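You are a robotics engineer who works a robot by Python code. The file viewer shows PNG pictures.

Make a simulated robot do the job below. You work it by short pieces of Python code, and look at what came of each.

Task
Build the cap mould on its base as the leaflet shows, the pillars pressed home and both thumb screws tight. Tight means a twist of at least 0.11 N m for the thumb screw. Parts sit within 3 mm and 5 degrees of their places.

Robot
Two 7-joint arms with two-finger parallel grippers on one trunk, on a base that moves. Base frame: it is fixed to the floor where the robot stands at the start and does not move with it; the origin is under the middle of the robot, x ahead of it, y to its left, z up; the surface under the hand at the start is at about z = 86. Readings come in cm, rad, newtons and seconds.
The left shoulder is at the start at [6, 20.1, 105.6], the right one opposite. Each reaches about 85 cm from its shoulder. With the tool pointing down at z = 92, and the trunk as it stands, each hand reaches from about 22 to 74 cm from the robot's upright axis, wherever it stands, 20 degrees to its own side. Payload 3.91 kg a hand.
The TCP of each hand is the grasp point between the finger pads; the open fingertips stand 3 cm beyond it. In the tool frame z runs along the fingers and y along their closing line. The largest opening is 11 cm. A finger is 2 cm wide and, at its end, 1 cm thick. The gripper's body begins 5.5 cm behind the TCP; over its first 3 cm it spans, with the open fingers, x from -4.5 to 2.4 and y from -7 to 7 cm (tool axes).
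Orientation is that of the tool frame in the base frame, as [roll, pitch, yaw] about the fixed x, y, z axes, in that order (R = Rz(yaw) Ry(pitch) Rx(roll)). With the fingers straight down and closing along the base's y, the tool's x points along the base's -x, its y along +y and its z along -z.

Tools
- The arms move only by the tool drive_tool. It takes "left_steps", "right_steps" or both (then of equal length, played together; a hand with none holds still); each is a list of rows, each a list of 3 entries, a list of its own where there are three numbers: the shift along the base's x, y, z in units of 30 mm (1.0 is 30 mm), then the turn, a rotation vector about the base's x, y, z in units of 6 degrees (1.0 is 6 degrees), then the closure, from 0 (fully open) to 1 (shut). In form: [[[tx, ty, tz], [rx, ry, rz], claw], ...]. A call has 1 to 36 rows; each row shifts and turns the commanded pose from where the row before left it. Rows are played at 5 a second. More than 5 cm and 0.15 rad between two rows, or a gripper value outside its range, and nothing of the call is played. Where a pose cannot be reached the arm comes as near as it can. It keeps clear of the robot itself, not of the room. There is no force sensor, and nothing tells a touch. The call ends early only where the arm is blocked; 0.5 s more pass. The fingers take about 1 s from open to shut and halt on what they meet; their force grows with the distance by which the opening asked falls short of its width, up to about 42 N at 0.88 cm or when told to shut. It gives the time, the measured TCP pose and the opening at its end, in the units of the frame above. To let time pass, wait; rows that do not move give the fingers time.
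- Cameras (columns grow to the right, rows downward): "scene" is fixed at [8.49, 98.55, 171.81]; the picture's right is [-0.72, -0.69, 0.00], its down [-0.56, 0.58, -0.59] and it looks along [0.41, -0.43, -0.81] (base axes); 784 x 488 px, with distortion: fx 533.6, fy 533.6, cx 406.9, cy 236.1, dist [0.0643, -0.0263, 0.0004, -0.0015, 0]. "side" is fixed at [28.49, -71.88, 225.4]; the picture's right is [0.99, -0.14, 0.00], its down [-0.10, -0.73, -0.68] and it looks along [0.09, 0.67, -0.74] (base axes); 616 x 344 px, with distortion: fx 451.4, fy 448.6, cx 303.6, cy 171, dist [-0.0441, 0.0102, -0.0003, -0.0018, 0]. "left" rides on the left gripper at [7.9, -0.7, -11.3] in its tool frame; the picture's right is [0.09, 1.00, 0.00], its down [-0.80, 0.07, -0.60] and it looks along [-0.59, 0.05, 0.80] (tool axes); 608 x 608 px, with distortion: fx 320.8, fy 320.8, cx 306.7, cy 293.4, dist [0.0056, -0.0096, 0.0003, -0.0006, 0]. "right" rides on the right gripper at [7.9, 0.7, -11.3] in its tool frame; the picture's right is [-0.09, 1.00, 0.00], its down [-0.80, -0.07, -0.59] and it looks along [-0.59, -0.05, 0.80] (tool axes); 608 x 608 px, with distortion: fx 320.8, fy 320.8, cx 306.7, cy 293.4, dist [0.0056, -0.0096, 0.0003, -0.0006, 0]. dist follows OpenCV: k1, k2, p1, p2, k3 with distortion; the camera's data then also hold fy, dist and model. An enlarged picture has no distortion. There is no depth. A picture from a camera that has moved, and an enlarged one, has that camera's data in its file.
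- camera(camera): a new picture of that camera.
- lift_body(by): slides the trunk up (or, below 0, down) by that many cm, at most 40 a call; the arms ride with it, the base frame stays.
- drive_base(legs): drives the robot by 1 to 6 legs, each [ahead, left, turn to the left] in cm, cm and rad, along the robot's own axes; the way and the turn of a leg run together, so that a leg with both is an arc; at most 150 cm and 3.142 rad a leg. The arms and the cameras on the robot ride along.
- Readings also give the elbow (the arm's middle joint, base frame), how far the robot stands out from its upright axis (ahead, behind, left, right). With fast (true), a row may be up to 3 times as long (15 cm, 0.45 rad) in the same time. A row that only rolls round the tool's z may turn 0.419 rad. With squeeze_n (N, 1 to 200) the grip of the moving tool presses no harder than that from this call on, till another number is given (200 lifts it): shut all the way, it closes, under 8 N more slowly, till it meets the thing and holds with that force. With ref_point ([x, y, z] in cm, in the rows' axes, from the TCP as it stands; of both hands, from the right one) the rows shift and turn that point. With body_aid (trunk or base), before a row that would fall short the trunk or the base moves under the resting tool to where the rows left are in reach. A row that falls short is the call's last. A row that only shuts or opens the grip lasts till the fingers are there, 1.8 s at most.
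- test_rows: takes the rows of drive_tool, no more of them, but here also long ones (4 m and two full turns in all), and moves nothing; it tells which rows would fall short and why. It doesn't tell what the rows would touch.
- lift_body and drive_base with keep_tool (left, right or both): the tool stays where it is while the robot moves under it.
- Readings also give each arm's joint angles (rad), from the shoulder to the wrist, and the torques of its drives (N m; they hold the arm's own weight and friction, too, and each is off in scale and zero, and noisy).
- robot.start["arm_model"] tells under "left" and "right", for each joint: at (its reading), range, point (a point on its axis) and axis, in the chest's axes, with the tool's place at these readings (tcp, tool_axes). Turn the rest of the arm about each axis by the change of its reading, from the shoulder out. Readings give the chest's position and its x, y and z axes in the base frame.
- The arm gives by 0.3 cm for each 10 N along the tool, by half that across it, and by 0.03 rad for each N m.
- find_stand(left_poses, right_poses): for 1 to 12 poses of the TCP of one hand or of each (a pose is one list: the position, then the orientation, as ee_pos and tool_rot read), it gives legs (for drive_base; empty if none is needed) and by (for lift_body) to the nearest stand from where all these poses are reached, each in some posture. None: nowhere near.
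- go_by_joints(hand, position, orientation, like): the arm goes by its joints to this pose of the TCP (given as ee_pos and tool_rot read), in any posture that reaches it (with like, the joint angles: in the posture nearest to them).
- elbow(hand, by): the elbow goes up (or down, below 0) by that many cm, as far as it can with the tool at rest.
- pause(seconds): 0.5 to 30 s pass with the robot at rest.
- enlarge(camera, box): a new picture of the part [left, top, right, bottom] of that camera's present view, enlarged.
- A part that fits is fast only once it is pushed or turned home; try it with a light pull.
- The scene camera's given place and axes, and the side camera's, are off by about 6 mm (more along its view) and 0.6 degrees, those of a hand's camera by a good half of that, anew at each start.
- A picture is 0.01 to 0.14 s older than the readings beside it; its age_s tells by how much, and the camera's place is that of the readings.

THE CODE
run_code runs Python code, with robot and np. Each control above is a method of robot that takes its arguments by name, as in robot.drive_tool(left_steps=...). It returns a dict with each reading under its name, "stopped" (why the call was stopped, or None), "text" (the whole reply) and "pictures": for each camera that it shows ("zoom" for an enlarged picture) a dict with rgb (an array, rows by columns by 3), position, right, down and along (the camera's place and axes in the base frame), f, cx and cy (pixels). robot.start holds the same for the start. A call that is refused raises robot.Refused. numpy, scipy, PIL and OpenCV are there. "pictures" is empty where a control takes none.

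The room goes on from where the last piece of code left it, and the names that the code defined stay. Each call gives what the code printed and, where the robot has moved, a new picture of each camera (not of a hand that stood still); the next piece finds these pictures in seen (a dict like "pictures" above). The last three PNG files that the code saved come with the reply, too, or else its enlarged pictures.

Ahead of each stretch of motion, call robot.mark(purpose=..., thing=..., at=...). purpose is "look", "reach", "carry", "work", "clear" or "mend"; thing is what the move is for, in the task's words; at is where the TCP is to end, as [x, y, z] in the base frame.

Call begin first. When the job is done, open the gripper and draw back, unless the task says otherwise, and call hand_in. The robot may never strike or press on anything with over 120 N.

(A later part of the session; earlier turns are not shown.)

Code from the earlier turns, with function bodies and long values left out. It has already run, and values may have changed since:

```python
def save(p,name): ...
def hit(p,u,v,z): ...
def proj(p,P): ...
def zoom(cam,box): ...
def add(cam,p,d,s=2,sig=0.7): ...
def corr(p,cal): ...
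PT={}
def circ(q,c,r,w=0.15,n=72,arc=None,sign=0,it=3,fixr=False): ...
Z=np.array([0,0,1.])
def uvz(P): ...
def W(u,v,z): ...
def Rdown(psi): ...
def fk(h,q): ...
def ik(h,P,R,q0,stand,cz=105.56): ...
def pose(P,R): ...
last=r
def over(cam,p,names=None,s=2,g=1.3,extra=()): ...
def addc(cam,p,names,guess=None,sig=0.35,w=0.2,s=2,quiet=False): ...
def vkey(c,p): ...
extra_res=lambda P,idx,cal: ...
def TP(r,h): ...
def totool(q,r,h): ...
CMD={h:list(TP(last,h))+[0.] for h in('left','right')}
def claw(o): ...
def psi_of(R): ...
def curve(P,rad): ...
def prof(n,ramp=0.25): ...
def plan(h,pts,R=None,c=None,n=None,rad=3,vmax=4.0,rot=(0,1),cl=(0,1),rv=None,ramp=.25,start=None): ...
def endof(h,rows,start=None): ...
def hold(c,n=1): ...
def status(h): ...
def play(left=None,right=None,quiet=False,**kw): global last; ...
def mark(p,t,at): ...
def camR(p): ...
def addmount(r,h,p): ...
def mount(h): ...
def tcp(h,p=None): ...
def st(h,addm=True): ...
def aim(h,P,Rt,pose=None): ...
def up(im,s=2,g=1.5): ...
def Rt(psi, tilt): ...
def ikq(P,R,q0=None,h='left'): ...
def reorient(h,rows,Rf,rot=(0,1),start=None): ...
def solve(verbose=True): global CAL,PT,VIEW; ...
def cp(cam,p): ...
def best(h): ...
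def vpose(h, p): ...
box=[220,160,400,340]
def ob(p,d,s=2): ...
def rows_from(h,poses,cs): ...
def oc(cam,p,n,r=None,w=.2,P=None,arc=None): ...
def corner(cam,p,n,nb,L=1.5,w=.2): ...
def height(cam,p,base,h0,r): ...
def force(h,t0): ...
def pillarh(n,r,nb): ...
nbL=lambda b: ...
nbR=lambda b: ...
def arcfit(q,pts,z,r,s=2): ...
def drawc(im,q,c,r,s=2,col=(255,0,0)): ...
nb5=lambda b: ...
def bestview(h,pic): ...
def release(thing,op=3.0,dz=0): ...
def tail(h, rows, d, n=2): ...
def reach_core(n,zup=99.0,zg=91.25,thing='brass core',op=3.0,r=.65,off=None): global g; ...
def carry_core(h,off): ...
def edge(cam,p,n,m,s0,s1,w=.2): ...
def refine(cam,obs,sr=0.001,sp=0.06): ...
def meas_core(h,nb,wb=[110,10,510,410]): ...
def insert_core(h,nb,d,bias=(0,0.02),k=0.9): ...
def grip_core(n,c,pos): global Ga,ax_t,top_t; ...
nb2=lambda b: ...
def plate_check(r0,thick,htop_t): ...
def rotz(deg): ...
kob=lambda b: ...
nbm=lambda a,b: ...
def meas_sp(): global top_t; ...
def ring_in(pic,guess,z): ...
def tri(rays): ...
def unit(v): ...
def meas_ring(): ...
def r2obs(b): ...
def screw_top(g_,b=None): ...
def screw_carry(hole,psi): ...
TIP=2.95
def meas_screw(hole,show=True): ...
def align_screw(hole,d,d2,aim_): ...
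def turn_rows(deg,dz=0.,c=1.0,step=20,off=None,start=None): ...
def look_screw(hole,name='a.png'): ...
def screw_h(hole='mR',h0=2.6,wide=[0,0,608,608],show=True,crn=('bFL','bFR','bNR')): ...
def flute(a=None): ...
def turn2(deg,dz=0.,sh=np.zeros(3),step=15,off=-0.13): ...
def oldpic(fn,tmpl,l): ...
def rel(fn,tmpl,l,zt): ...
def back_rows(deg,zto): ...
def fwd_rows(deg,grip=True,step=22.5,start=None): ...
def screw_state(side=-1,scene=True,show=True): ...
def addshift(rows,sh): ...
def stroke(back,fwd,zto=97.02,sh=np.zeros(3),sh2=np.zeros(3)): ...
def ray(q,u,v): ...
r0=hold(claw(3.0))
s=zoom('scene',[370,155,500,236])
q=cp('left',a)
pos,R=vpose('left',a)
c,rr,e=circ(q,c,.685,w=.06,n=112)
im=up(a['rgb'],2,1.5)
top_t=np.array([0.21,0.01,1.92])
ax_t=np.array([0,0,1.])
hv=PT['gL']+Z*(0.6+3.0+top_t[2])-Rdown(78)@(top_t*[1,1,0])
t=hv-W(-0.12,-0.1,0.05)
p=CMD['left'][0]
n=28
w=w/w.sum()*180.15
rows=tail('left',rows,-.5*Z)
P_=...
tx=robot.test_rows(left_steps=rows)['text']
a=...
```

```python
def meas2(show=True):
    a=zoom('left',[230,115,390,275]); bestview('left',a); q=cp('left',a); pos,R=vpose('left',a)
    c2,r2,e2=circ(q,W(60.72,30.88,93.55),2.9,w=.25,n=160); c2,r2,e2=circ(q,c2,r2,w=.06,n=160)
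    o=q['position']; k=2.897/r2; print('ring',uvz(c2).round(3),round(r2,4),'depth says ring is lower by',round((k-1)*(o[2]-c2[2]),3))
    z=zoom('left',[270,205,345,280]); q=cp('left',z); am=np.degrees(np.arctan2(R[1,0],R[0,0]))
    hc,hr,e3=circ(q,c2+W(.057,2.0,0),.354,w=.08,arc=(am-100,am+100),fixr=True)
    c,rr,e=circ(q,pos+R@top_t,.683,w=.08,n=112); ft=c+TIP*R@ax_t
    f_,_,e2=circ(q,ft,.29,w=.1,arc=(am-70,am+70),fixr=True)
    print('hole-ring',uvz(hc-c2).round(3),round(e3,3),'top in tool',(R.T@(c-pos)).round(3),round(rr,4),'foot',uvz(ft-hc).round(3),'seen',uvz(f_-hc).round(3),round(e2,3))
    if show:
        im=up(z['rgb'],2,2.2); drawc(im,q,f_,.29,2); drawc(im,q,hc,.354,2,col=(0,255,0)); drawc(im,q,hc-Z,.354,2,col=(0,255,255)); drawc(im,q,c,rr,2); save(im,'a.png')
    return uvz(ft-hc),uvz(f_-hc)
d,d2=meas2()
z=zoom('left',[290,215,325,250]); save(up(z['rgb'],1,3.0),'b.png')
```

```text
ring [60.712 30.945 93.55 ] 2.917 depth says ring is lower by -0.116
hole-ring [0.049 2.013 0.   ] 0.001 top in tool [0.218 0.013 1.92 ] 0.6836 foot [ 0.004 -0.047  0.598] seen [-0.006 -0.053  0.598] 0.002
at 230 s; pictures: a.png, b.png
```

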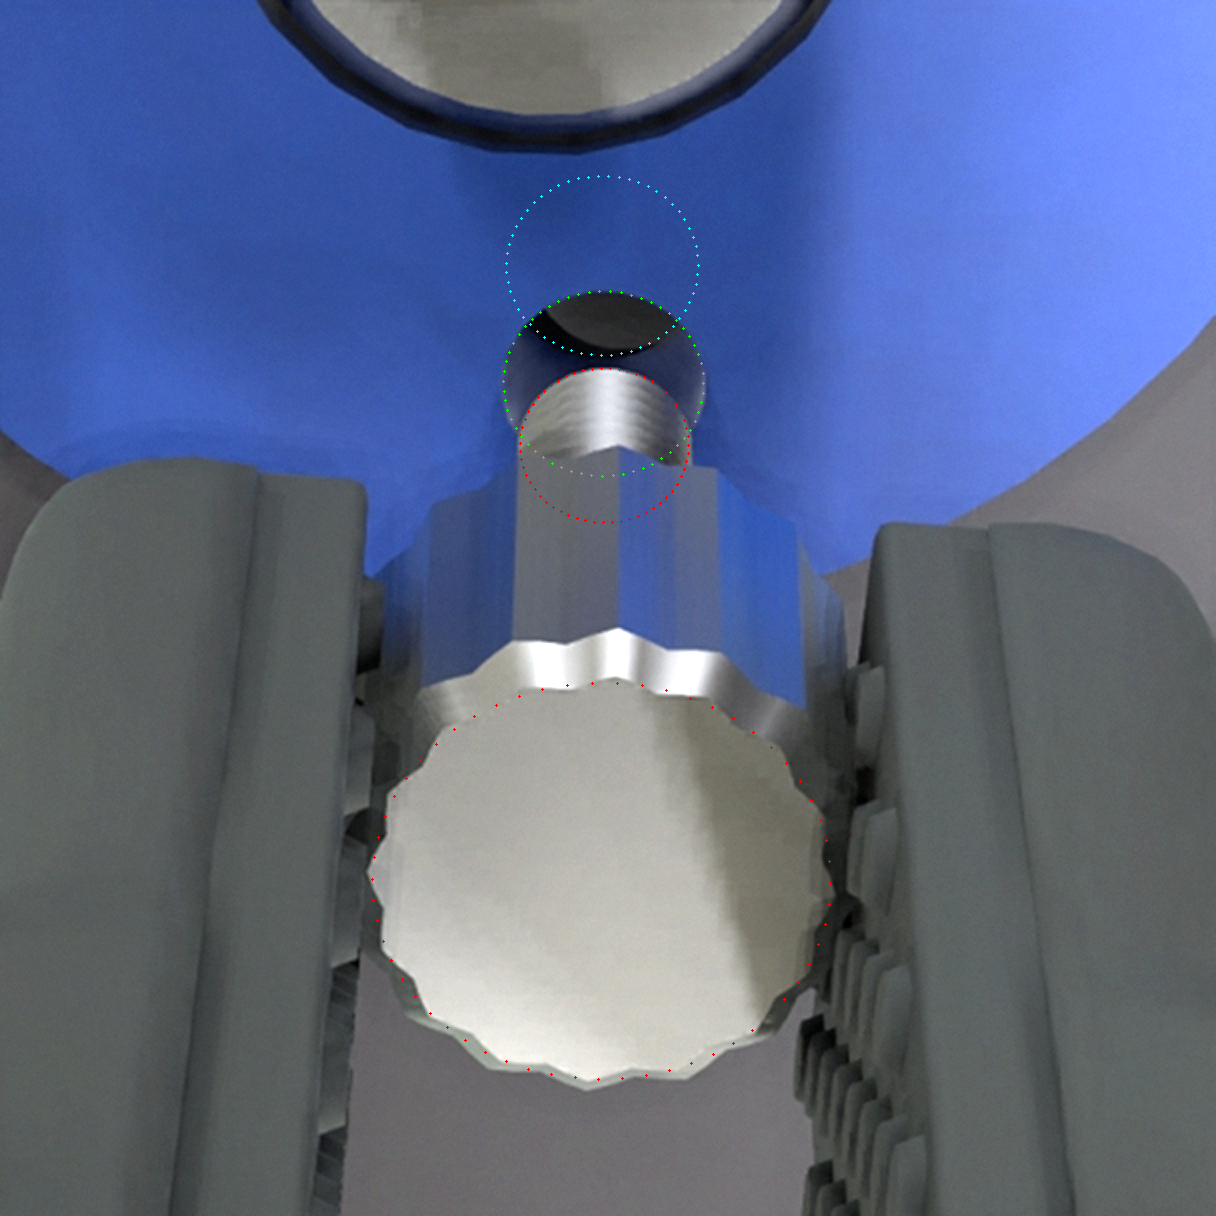

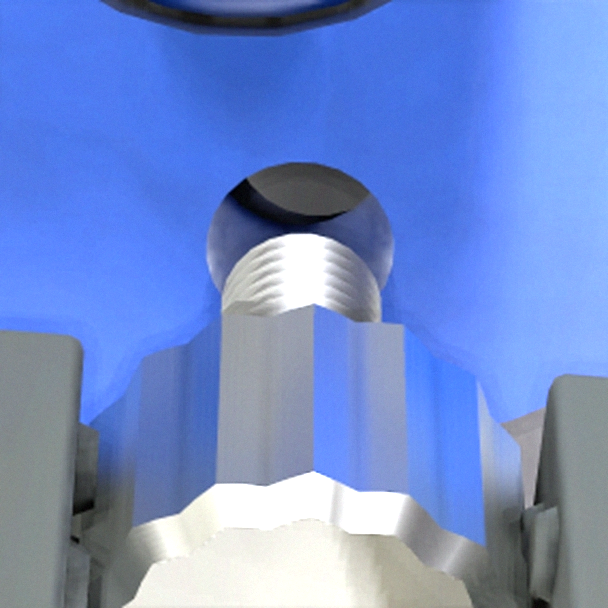

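```python
tS=np.array(last['left_joint torques']); p=CMD['left'][0]; t=p+W(-0.02,0.01,-1.75)
rows=plan('left',[t],n=7)
mark('carry','second thumb screw',t); play(rows); force('left',tS); st('left')
def screw_state2(show=True):
    a=zoom('left',[205,130,405,330]); bestview('left',a); q=cp('left',a); pos,R=vpose('left',a)
    c2,r2,e2=circ(q,PT['mC']+Z+W(-.04,.06,0),2.9,w=.25,n=160); c2,r2,e2=circ(q,c2,r2,w=.06,n=160)
    c3,r3,e3=circ(q,pos+R@top_t,.683,w=.15,n=112); c3,r3,e3=circ(q,c3,.683,w=.05,n=112)
    o=q['position']; ax=c2+W(0.015,2.0,0); d=c3-o; t=((ax-o)[:2]@d[:2])/(d[:2]@d[:2]); X=o+t*d
    print('ring',uvz(c2).round(2),round(r2,3),'h by axis',round((X-c2)[2],3),'side',uvz(X-ax)[:2].round(2),'r',round(r3*t,4),'in tool',(R.T@(X-pos)).round(2))
    z=flute()
    if show: save(up(a['rgb'],2,1.8),'b.png')
screw_state2()
```

```text
left t 231.2 uvz [60.79 33.15 97.19] psi 78.4 lean(u,v) mrad [-3.9  3.9] err [-0.13 -0.04 -0.08] [3.9 3.9 3.7] open 1.42 
   q [-0.073, 0.695, 0.724, 1.848, -0.777, 1.159, 2.581] tau [-3.2, -8.05, 2.2, -3.7, -0.37, -0.53, -0.06]
  force on thing (ahead,left,up) [ 1.1 -0.8 -3.6] moment [-0.17 -0.22 -0.04]
  by cam [60.867 33.026 97.182] psi 78.38 lean [-3.6  3.4] err [-0.056 -0.168 -0.088]
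ring [60.78 30.85 93.55] 2.886 h by axis 1.741 side [-0.03  0.  ] r 0.6795 in tool [0.25 0.01 1.89]
flute phase -2.1 amp 0.008 top in tool [0.23  0.018 1.92 ] 0.681 height 1.715
at 231 s; pictures: scene, left, side, b.png
```

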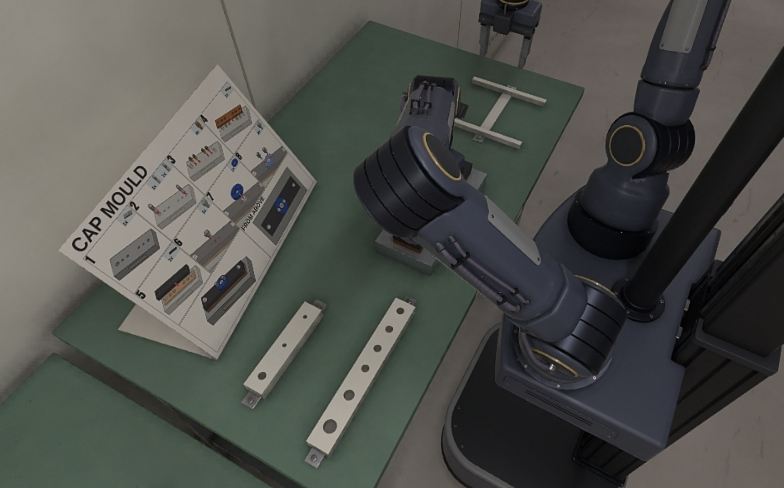

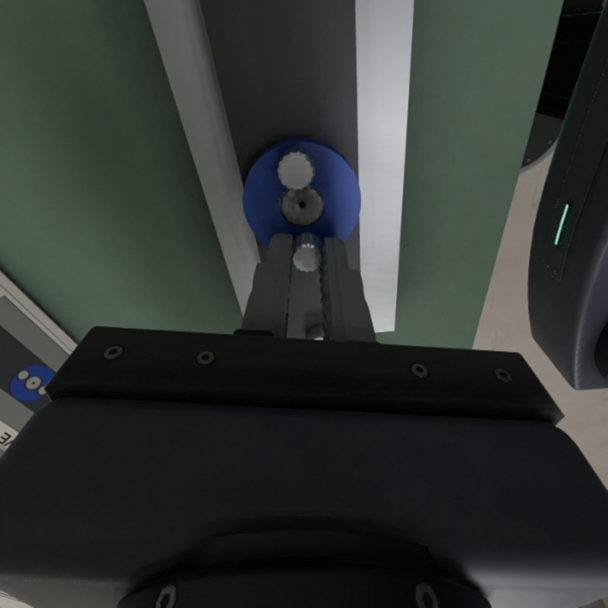

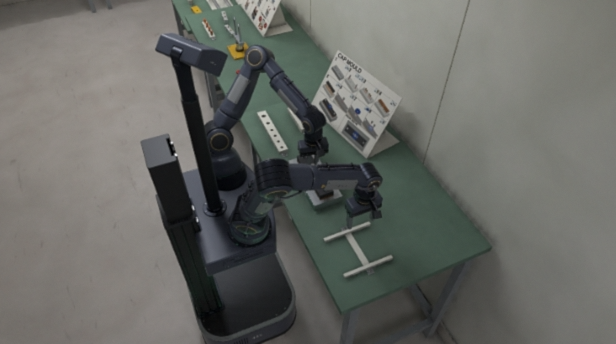

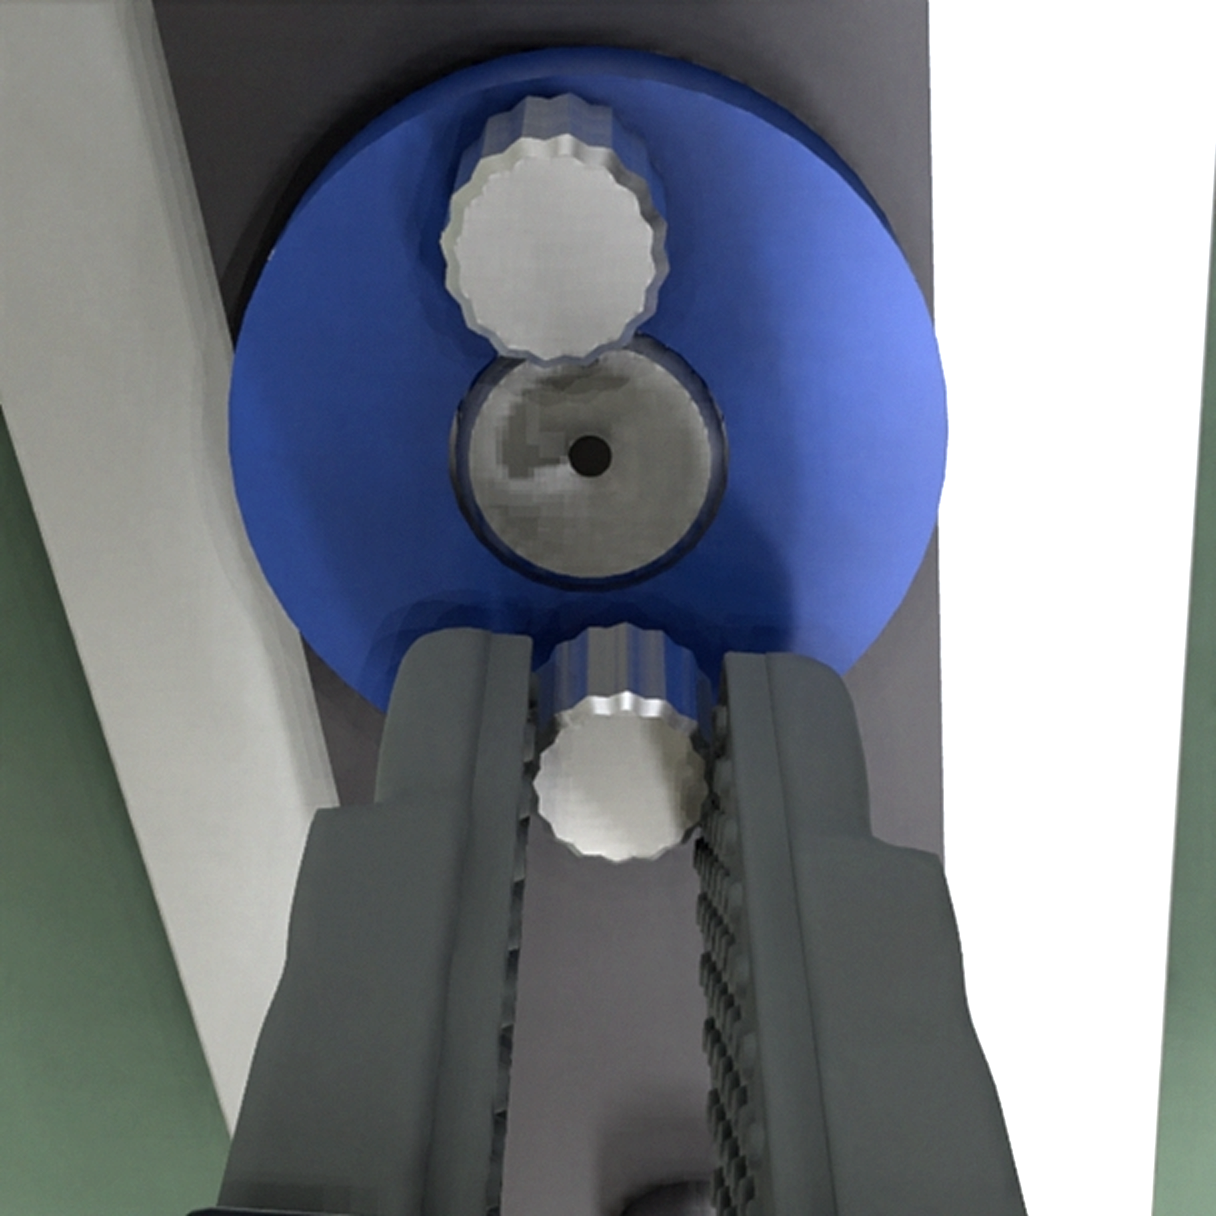

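```python
OFF=np.array([0.22,0.,0.])
rows=addshift(turn_rows(-333,-0.2,step=20,off=OFF),W(-0.03,0,0))
print(len(rows),robot.test_rows(left_steps=rows)['text'])
mark('work','second thumb screw',endof('left',rows)[0]); play(rows); st('left'); print([l for l in last['text'].split('\n') if 'allow' in l])
screw_state2()
s=zoom('scene',[400,165,465,215]); save(up(s['rgb'],2,1.8),'a.png')
```

```text
18 every row is in reach
left t 235.2 uvz [60.67 33.1  97.19] psi 105.6 lean(u,v) mrad [-0.9  1.8] err [-0.12 -0.09  0.12] [1.8 0.9 7.5] open 1.42 
   q [0.264, 1.236, 1.452, 1.855, -1.288, 1.723, -2.887] tau [-3.8, -8.91, 3.1, -1.95, -0.68, -0.55, 0.02]
  by cam [60.696 33.151 97.171] psi 105.56 lean [-2.2  3.4] err [-0.094 -0.039  0.101]
["left joints allow a turn about the tool's z of: [0.175, -6.283]"]
ring [60.74 30.92 93.55] 2.904 h by axis 1.708 side [-0.02 -0.01] r 0.6811 in tool [0.23 0.   1.92]
flute phase -3.6 amp 0.008 top in tool [0.223 0.012 1.92 ] 0.68 height 1.71
at 235 s; pictures: scene, left, side, b.png, a.png
```

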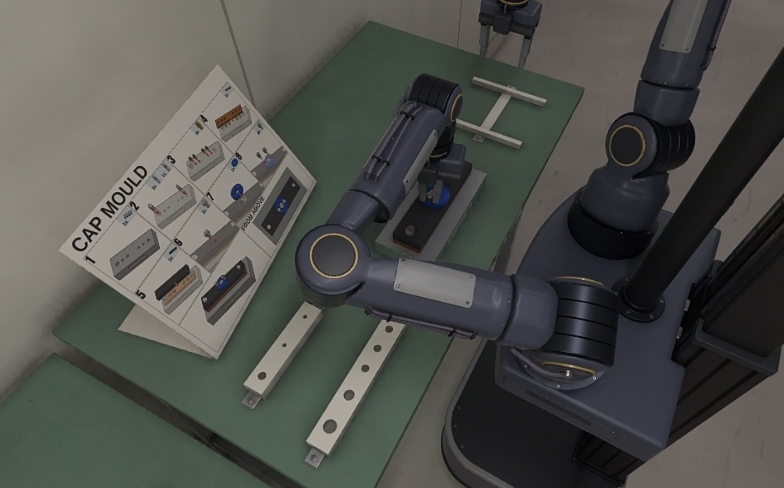

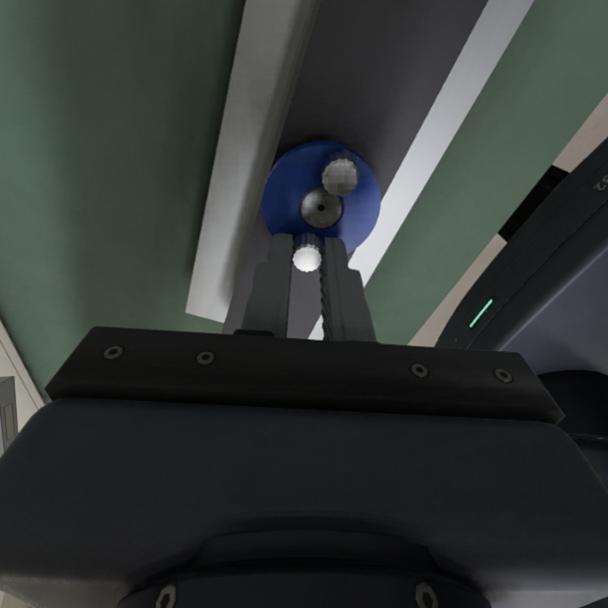

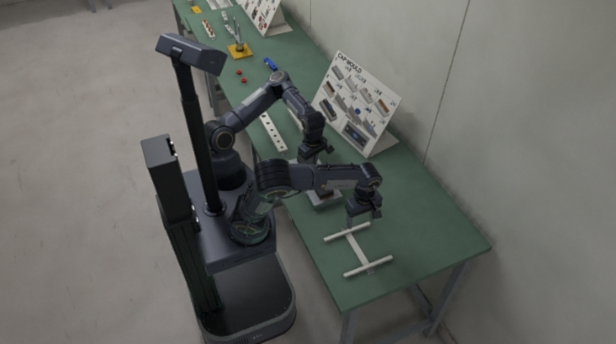

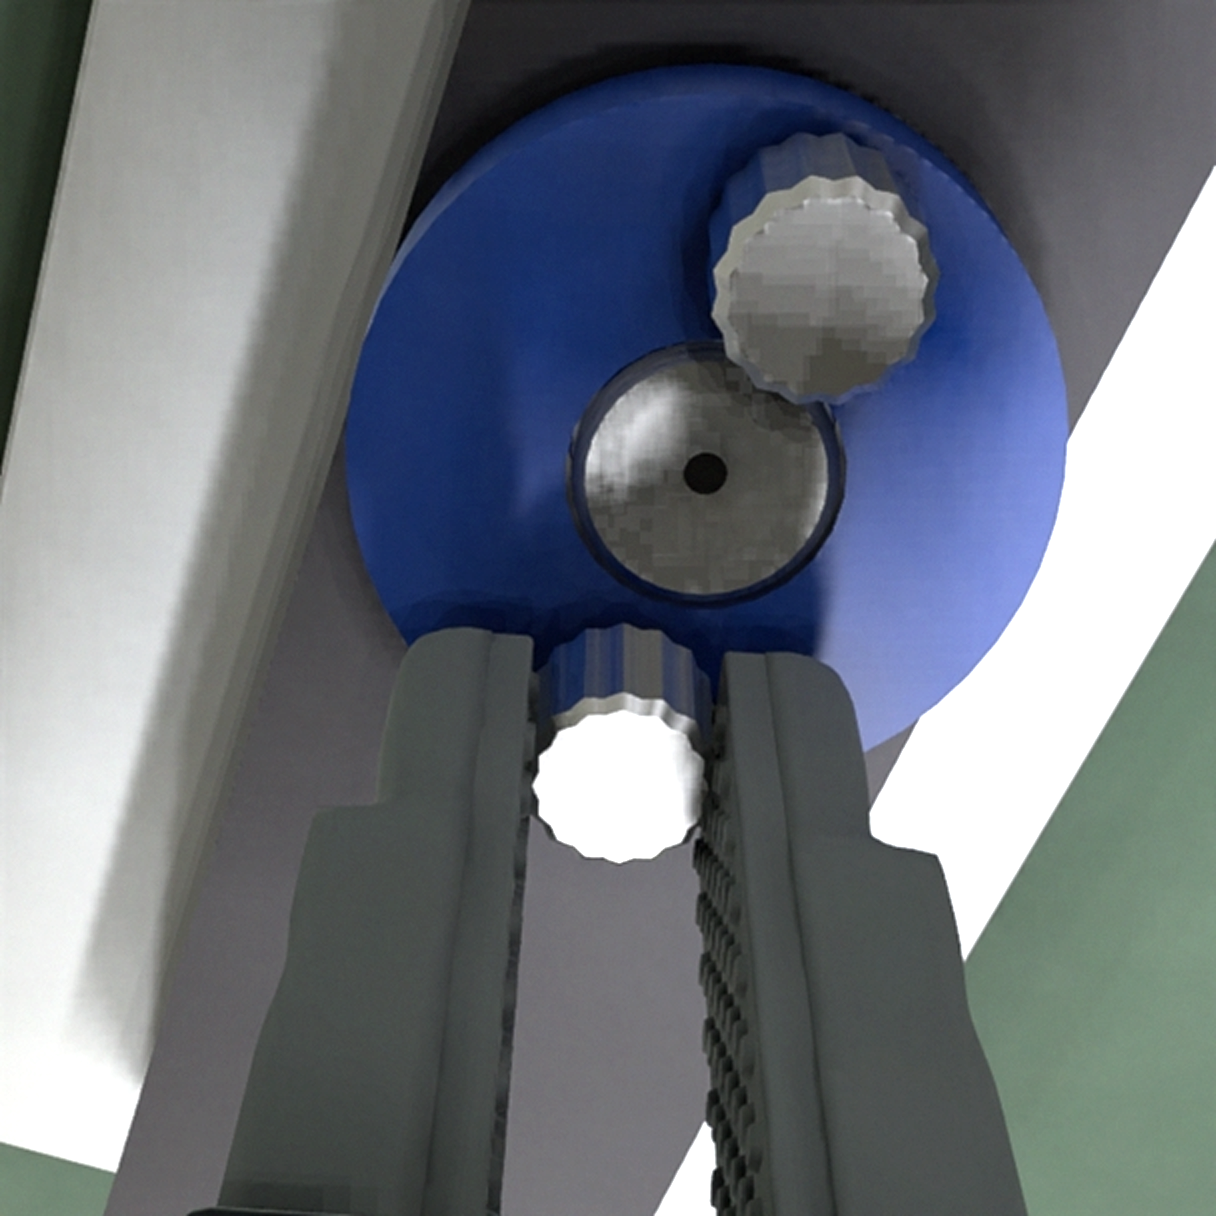

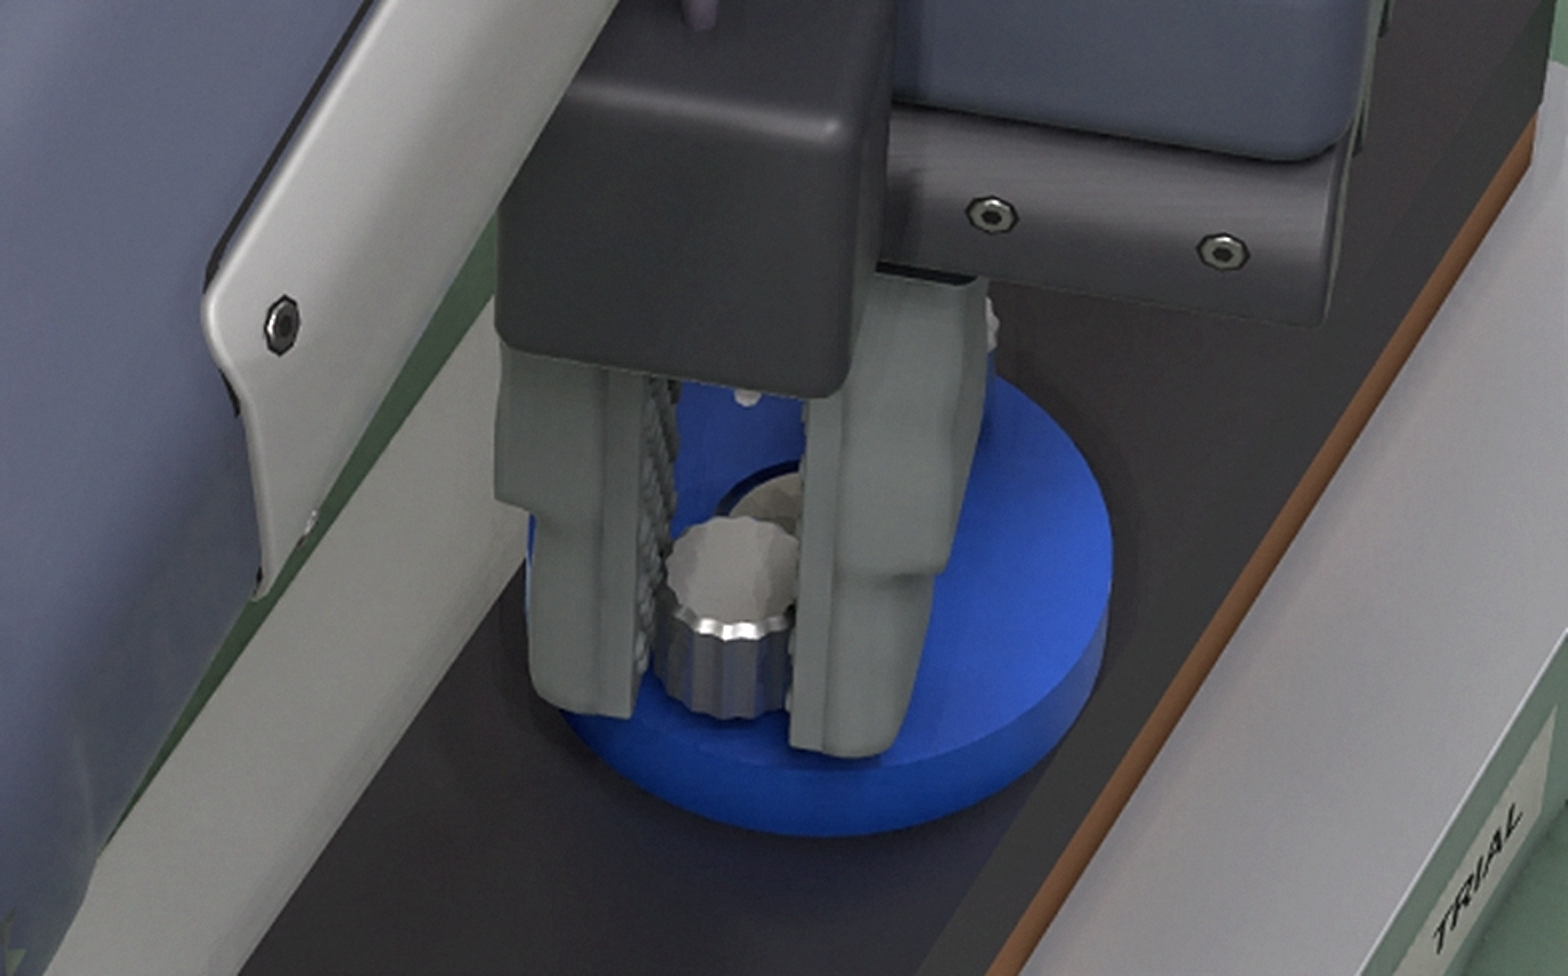

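```python
def scene_top(h0):
    s=zoom('scene',[400,165,465,215]); q=cp('scene',s); base=W(60.745,32.89,93.55)
    ct,rt,e=circ(q,base+Z*h0,.685,w=.08,n=100); ct,rt,e=circ(q,ct,.685,w=.05,n=100,fixr=True); o=q['position']; d=ct-o; t=((base-o)[:2]@d[:2])/(d[:2]@d[:2]); X=o+t*d
    print('scene height',uvz(X-base).round(3),round(e,3)); im=up(s['rgb'],2,1.8); drawc(im,q,ct,rt); save(im,'a.png')
scene_top(1.71)
sh=CMD['left'][1]@OFF; OFF=np.zeros(3); top_t=np.array([0.,0.015,1.95])
stroke(337.5,337.5,zto=97.12,sh=sh)
screw_state2(); scene_top(1.62)
```

```text
scene height [-0.018 -0.008  1.685] 0.011
34 every row is in reach
left t 244.2 uvz [60.73 32.86 96.99] psi 104.9 lean(u,v) mrad [-0.5  4. ] err [-0.12 -0.11 -0.04] [ 4.   0.5 -4.5] open 1.42 
   q [0.26, 1.243, 1.445, 1.852, -1.293, 1.719, -2.897] tau [-3.34, -10.44, 4.09, -2.3, -0.69, 0.37, -0.06]
  by cam [60.741 32.804 96.976] psi 104.95 lean [-2.8  5.3] err [-0.108 -0.174 -0.05 ]
["left joints allow a turn about the tool's z of: [0.0, -6.283]"]
ring [60.72 30.88 93.55] 2.916 h by axis 1.64 side [-0.02 -0.01] r 0.6818 in tool [-0.04  0.01  1.79]
flute phase -6.0 amp 0.006 top in tool [-0.054  0.046  1.95 ] 0.761 height 1.483
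scene height [0.007 0.003 1.608] 0.011
at 244 s; pictures: scene, side, b.png, a.png
```

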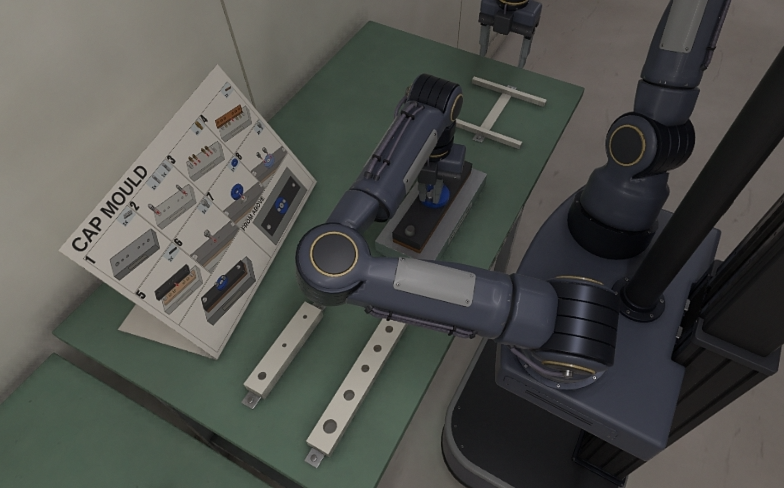

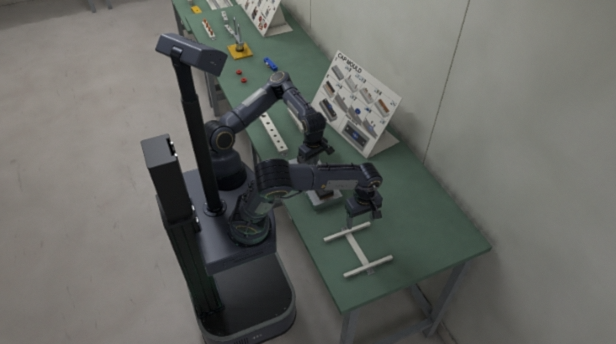

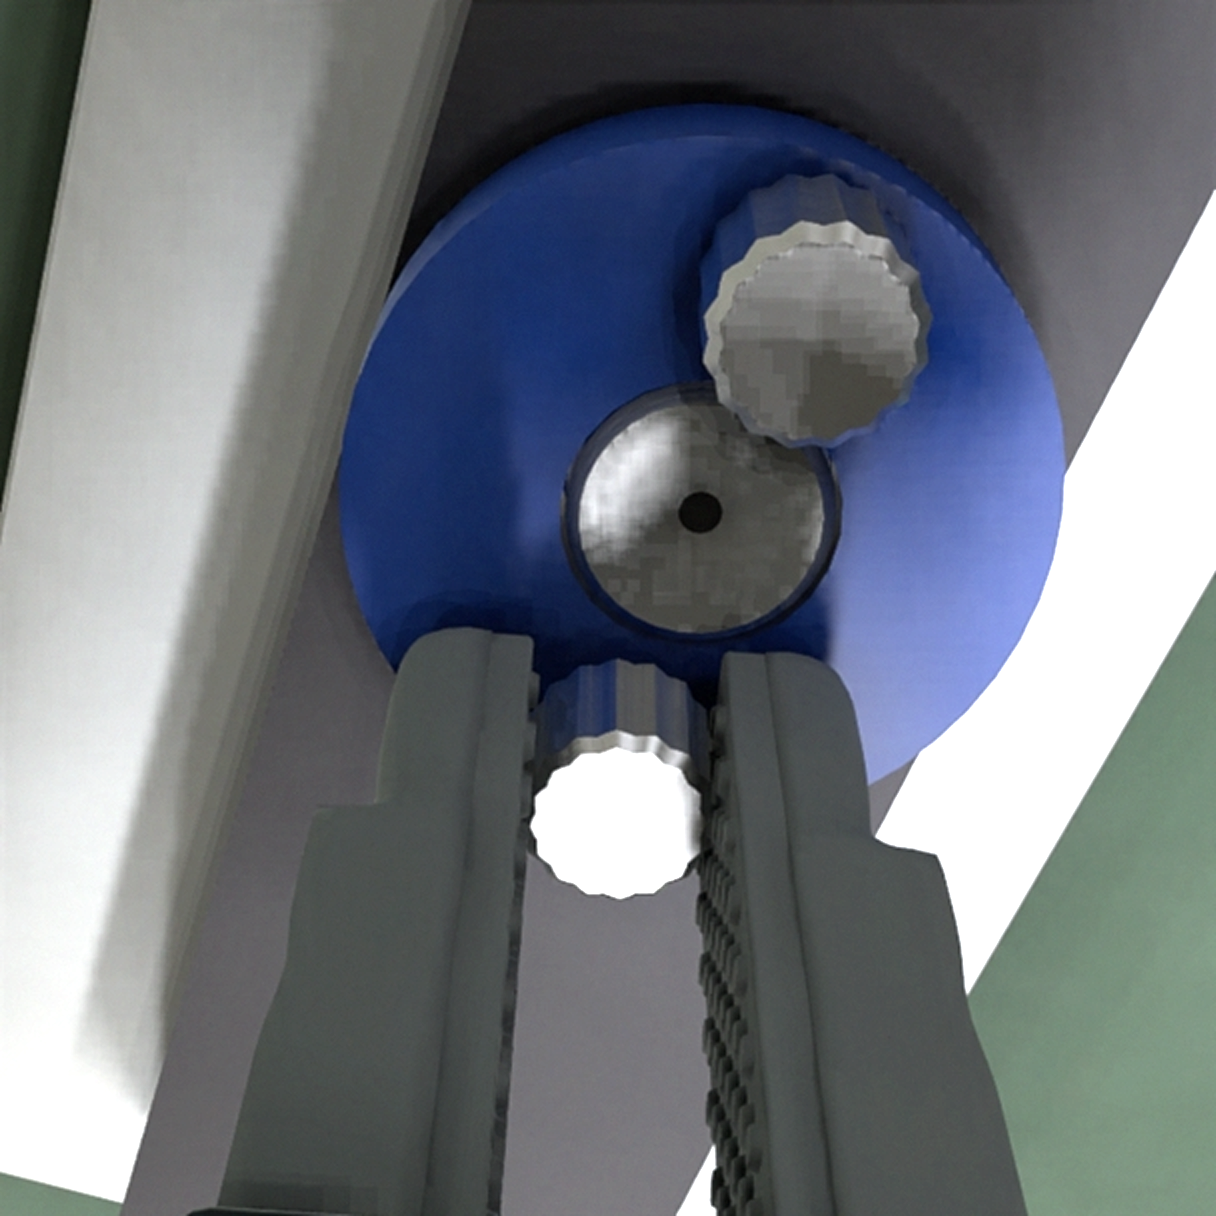

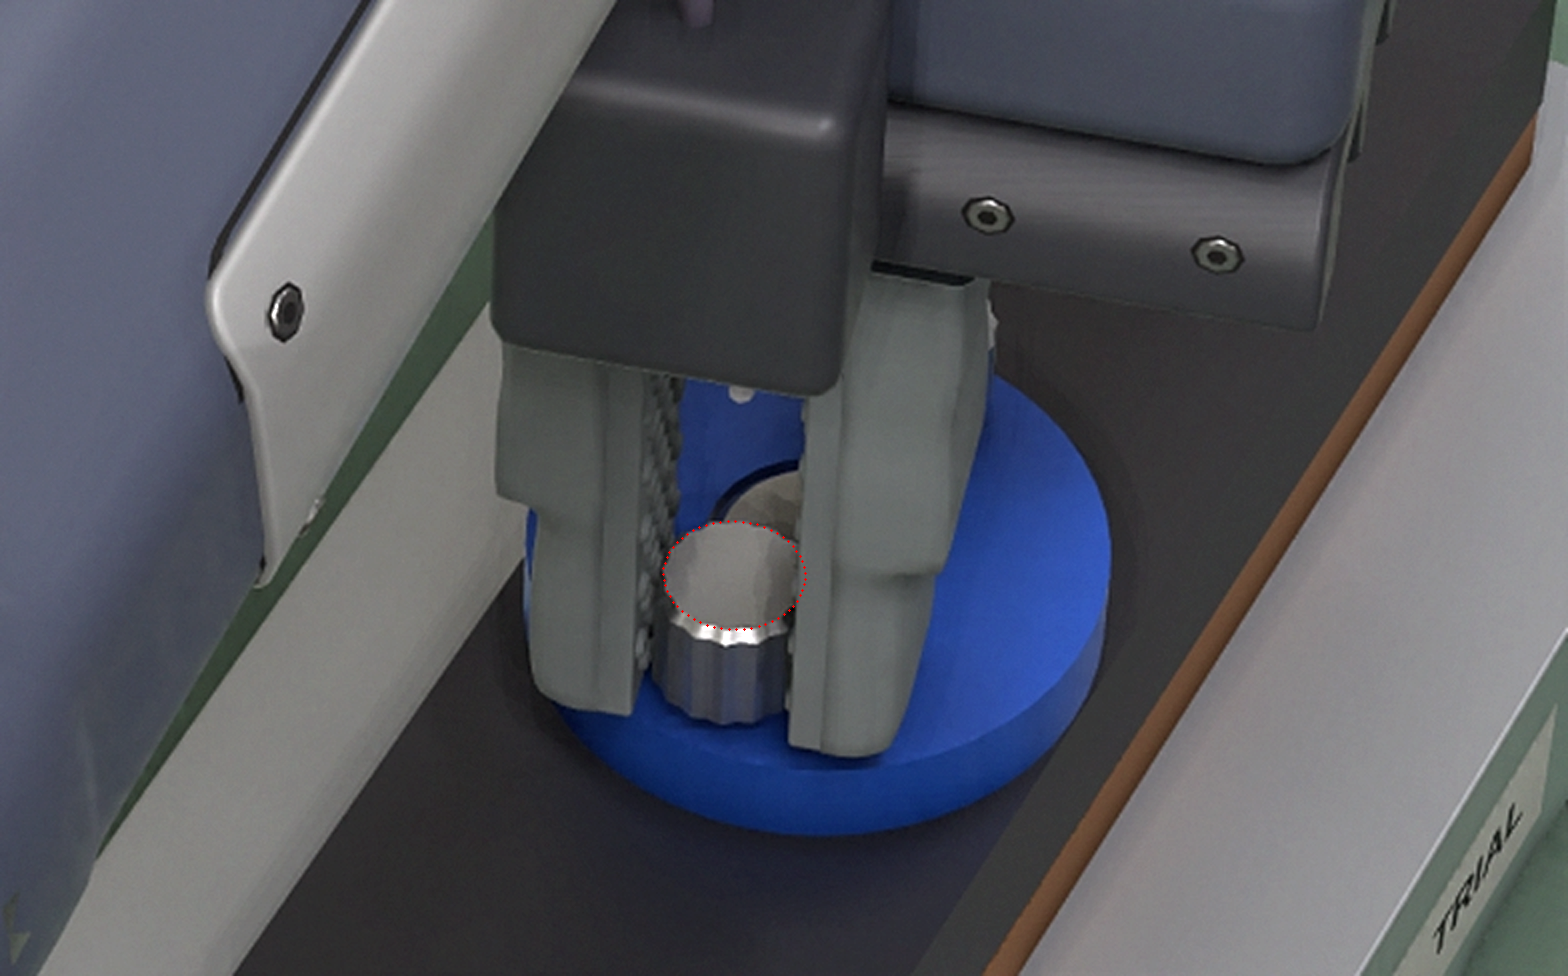

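```python
top_t=np.array([-0.04,0.015,1.88])
stroke(337.5,337.5,zto=97.06); screw_state2(); scene_top(1.52)
if last['stopped'] is None and abs(last['left_joint torques'][6])<0.12:
    stroke(337.5,337.5,zto=97.02); screw_state2(); scene_top(1.43)
```

```text
34 every row is in reach
left t 253.1 uvz [60.72 32.85 96.74] psi 104.9 lean(u,v) mrad [-3.7  0. ] err [-0.13 -0.13 -0.23] [ 0.   3.7 -4.5] open 1.45 
   q [0.264, 1.25, 1.447, 1.855, -1.299, 1.719, -2.897] tau [-3.43, -11.28, 4.7, -2.4, -0.73, 0.47, -0.04]
  by cam [60.84  32.821 96.784] psi 104.89 lean [-3.6  0.6] err [-0.009 -0.157 -0.183]
["left joints allow a turn about the tool's z of: [0.0, -6.283]"]
ring [60.77 30.83 93.55] 2.904 h by axis 1.519 side [-0.02 -0.01] r 0.6813 in tool [0.01 0.01 1.69]
flute phase -6.9 amp 0.008 top in tool [-0.116  0.023  1.88 ] 0.69 height 1.332
scene height [0.021 0.01  1.517] 0.011
34 every row is in reach
left t 262.3 uvz [60.75 32.82 96.59] psi 105.2 lean(u,v) mrad [1.  2.3] err [-0.1  -0.16 -0.34] [ 2.3 -1.   1.5] open 1.45 
   q [0.264, 1.258, 1.452, 1.859, -1.311, 1.726, -2.883] tau [-4.1, -10.45, 4.33, -1.26, 0.29, 0.66, -0.06]
  by cam [60.691 32.882 96.542] psi 105.22 lean [2.1 2.4] err [-0.157 -0.096 -0.384]
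["left joints allow a turn about the tool's z of: [0.175, -6.283]"]
ring [60.71 30.93 93.55] 2.9 h by axis 1.414 side [-0.03 -0.01] r 0.6811 in tool [-0.07  0.    1.6 ]
flute phase -2.8 amp 0.001 top in tool [-0.059  0.012  1.88 ] 0.67 height 1.136
scene height [0.018 0.008 1.426] 0.012
at 262 s; pictures: scene, left, side, b.png, a.png
```

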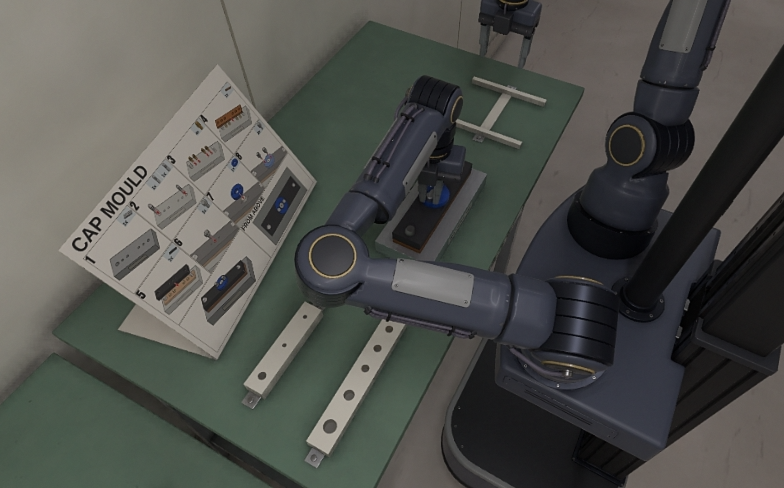

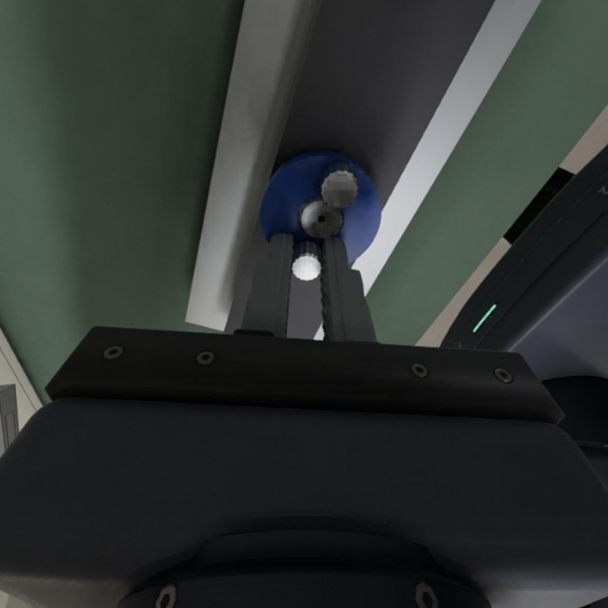

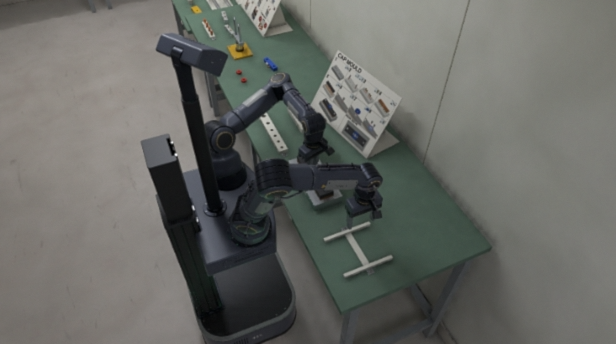

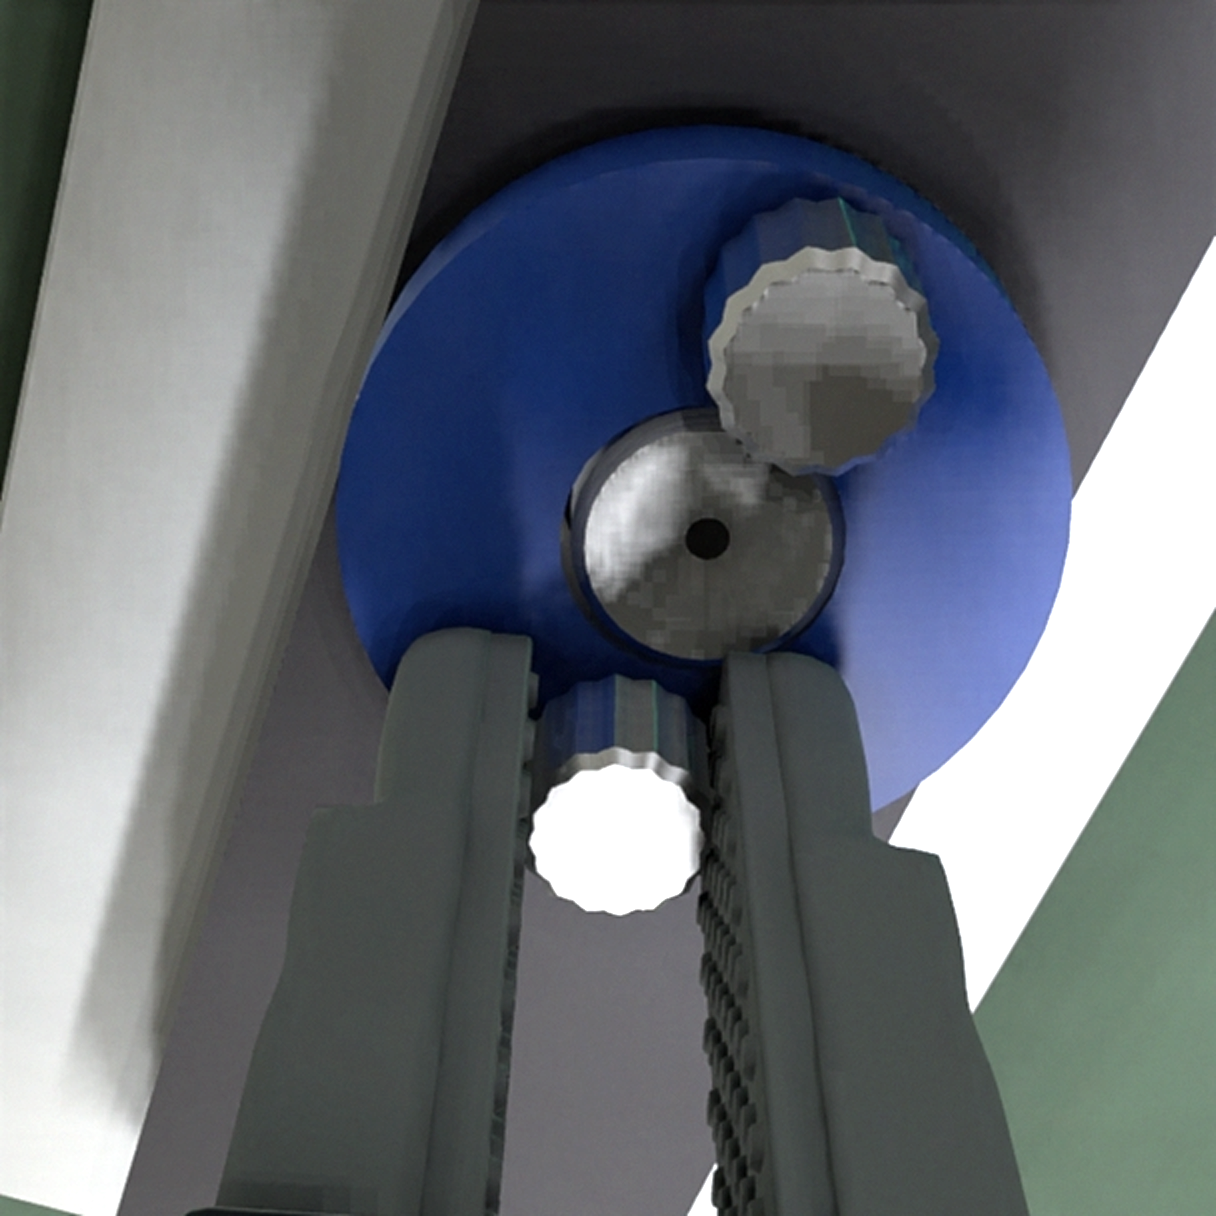

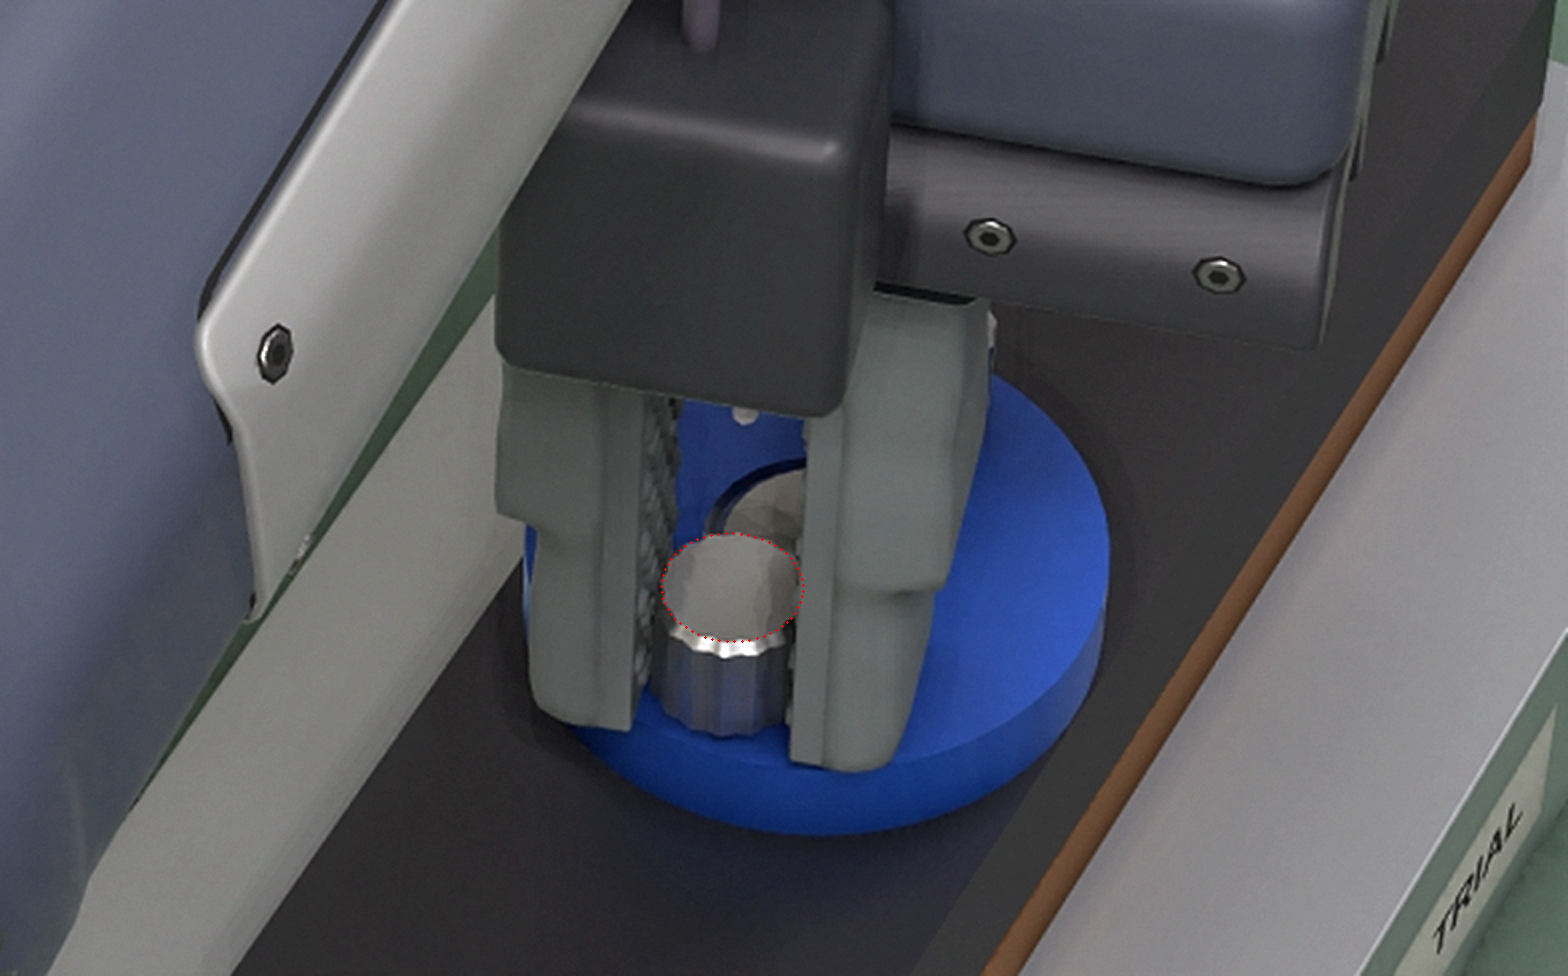

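```python
top_t=np.array([-0.04,0.015,1.95])
co=claw(2.5); r1=hold(co)+turn_rows(247.5,0,c=co,step=22.5,off=OFF)
r1[1][0][2]+=0.2/3; r1[2][0][2]+=0.2/3
r2=fwd_rows(112,step=20,start=endof('left',r1))
tx=robot.test_rows(left_steps=r1+r2)['text']; print(len(r1+r2),tx)
mark('work','second thumb screw',endof('left',r1+r2)[0]-0.35*Z); play(r1+r2,squeeze_n=36); st('left'); screw_state2()
```

```text
21 every row is in reach
Traceback (most recent call last):
  File "code105", line 6, in <module>
    mark('work','second thumb screw',endof('left',r1+r2)[0]-0.35*Z); play(r1+r2,squeeze_n=36); st('left'); screw_state2()
                                                                     ~~~~^^^^^^^^^^^^^^^^^^^^
  File "code14", line 46, in play
    last=robot.drive_tool(**a,**kw); LOG.append(last)
Refused: row 2 steps farther than a row can; nothing moved
at 262 s; pictures: scene, side
```

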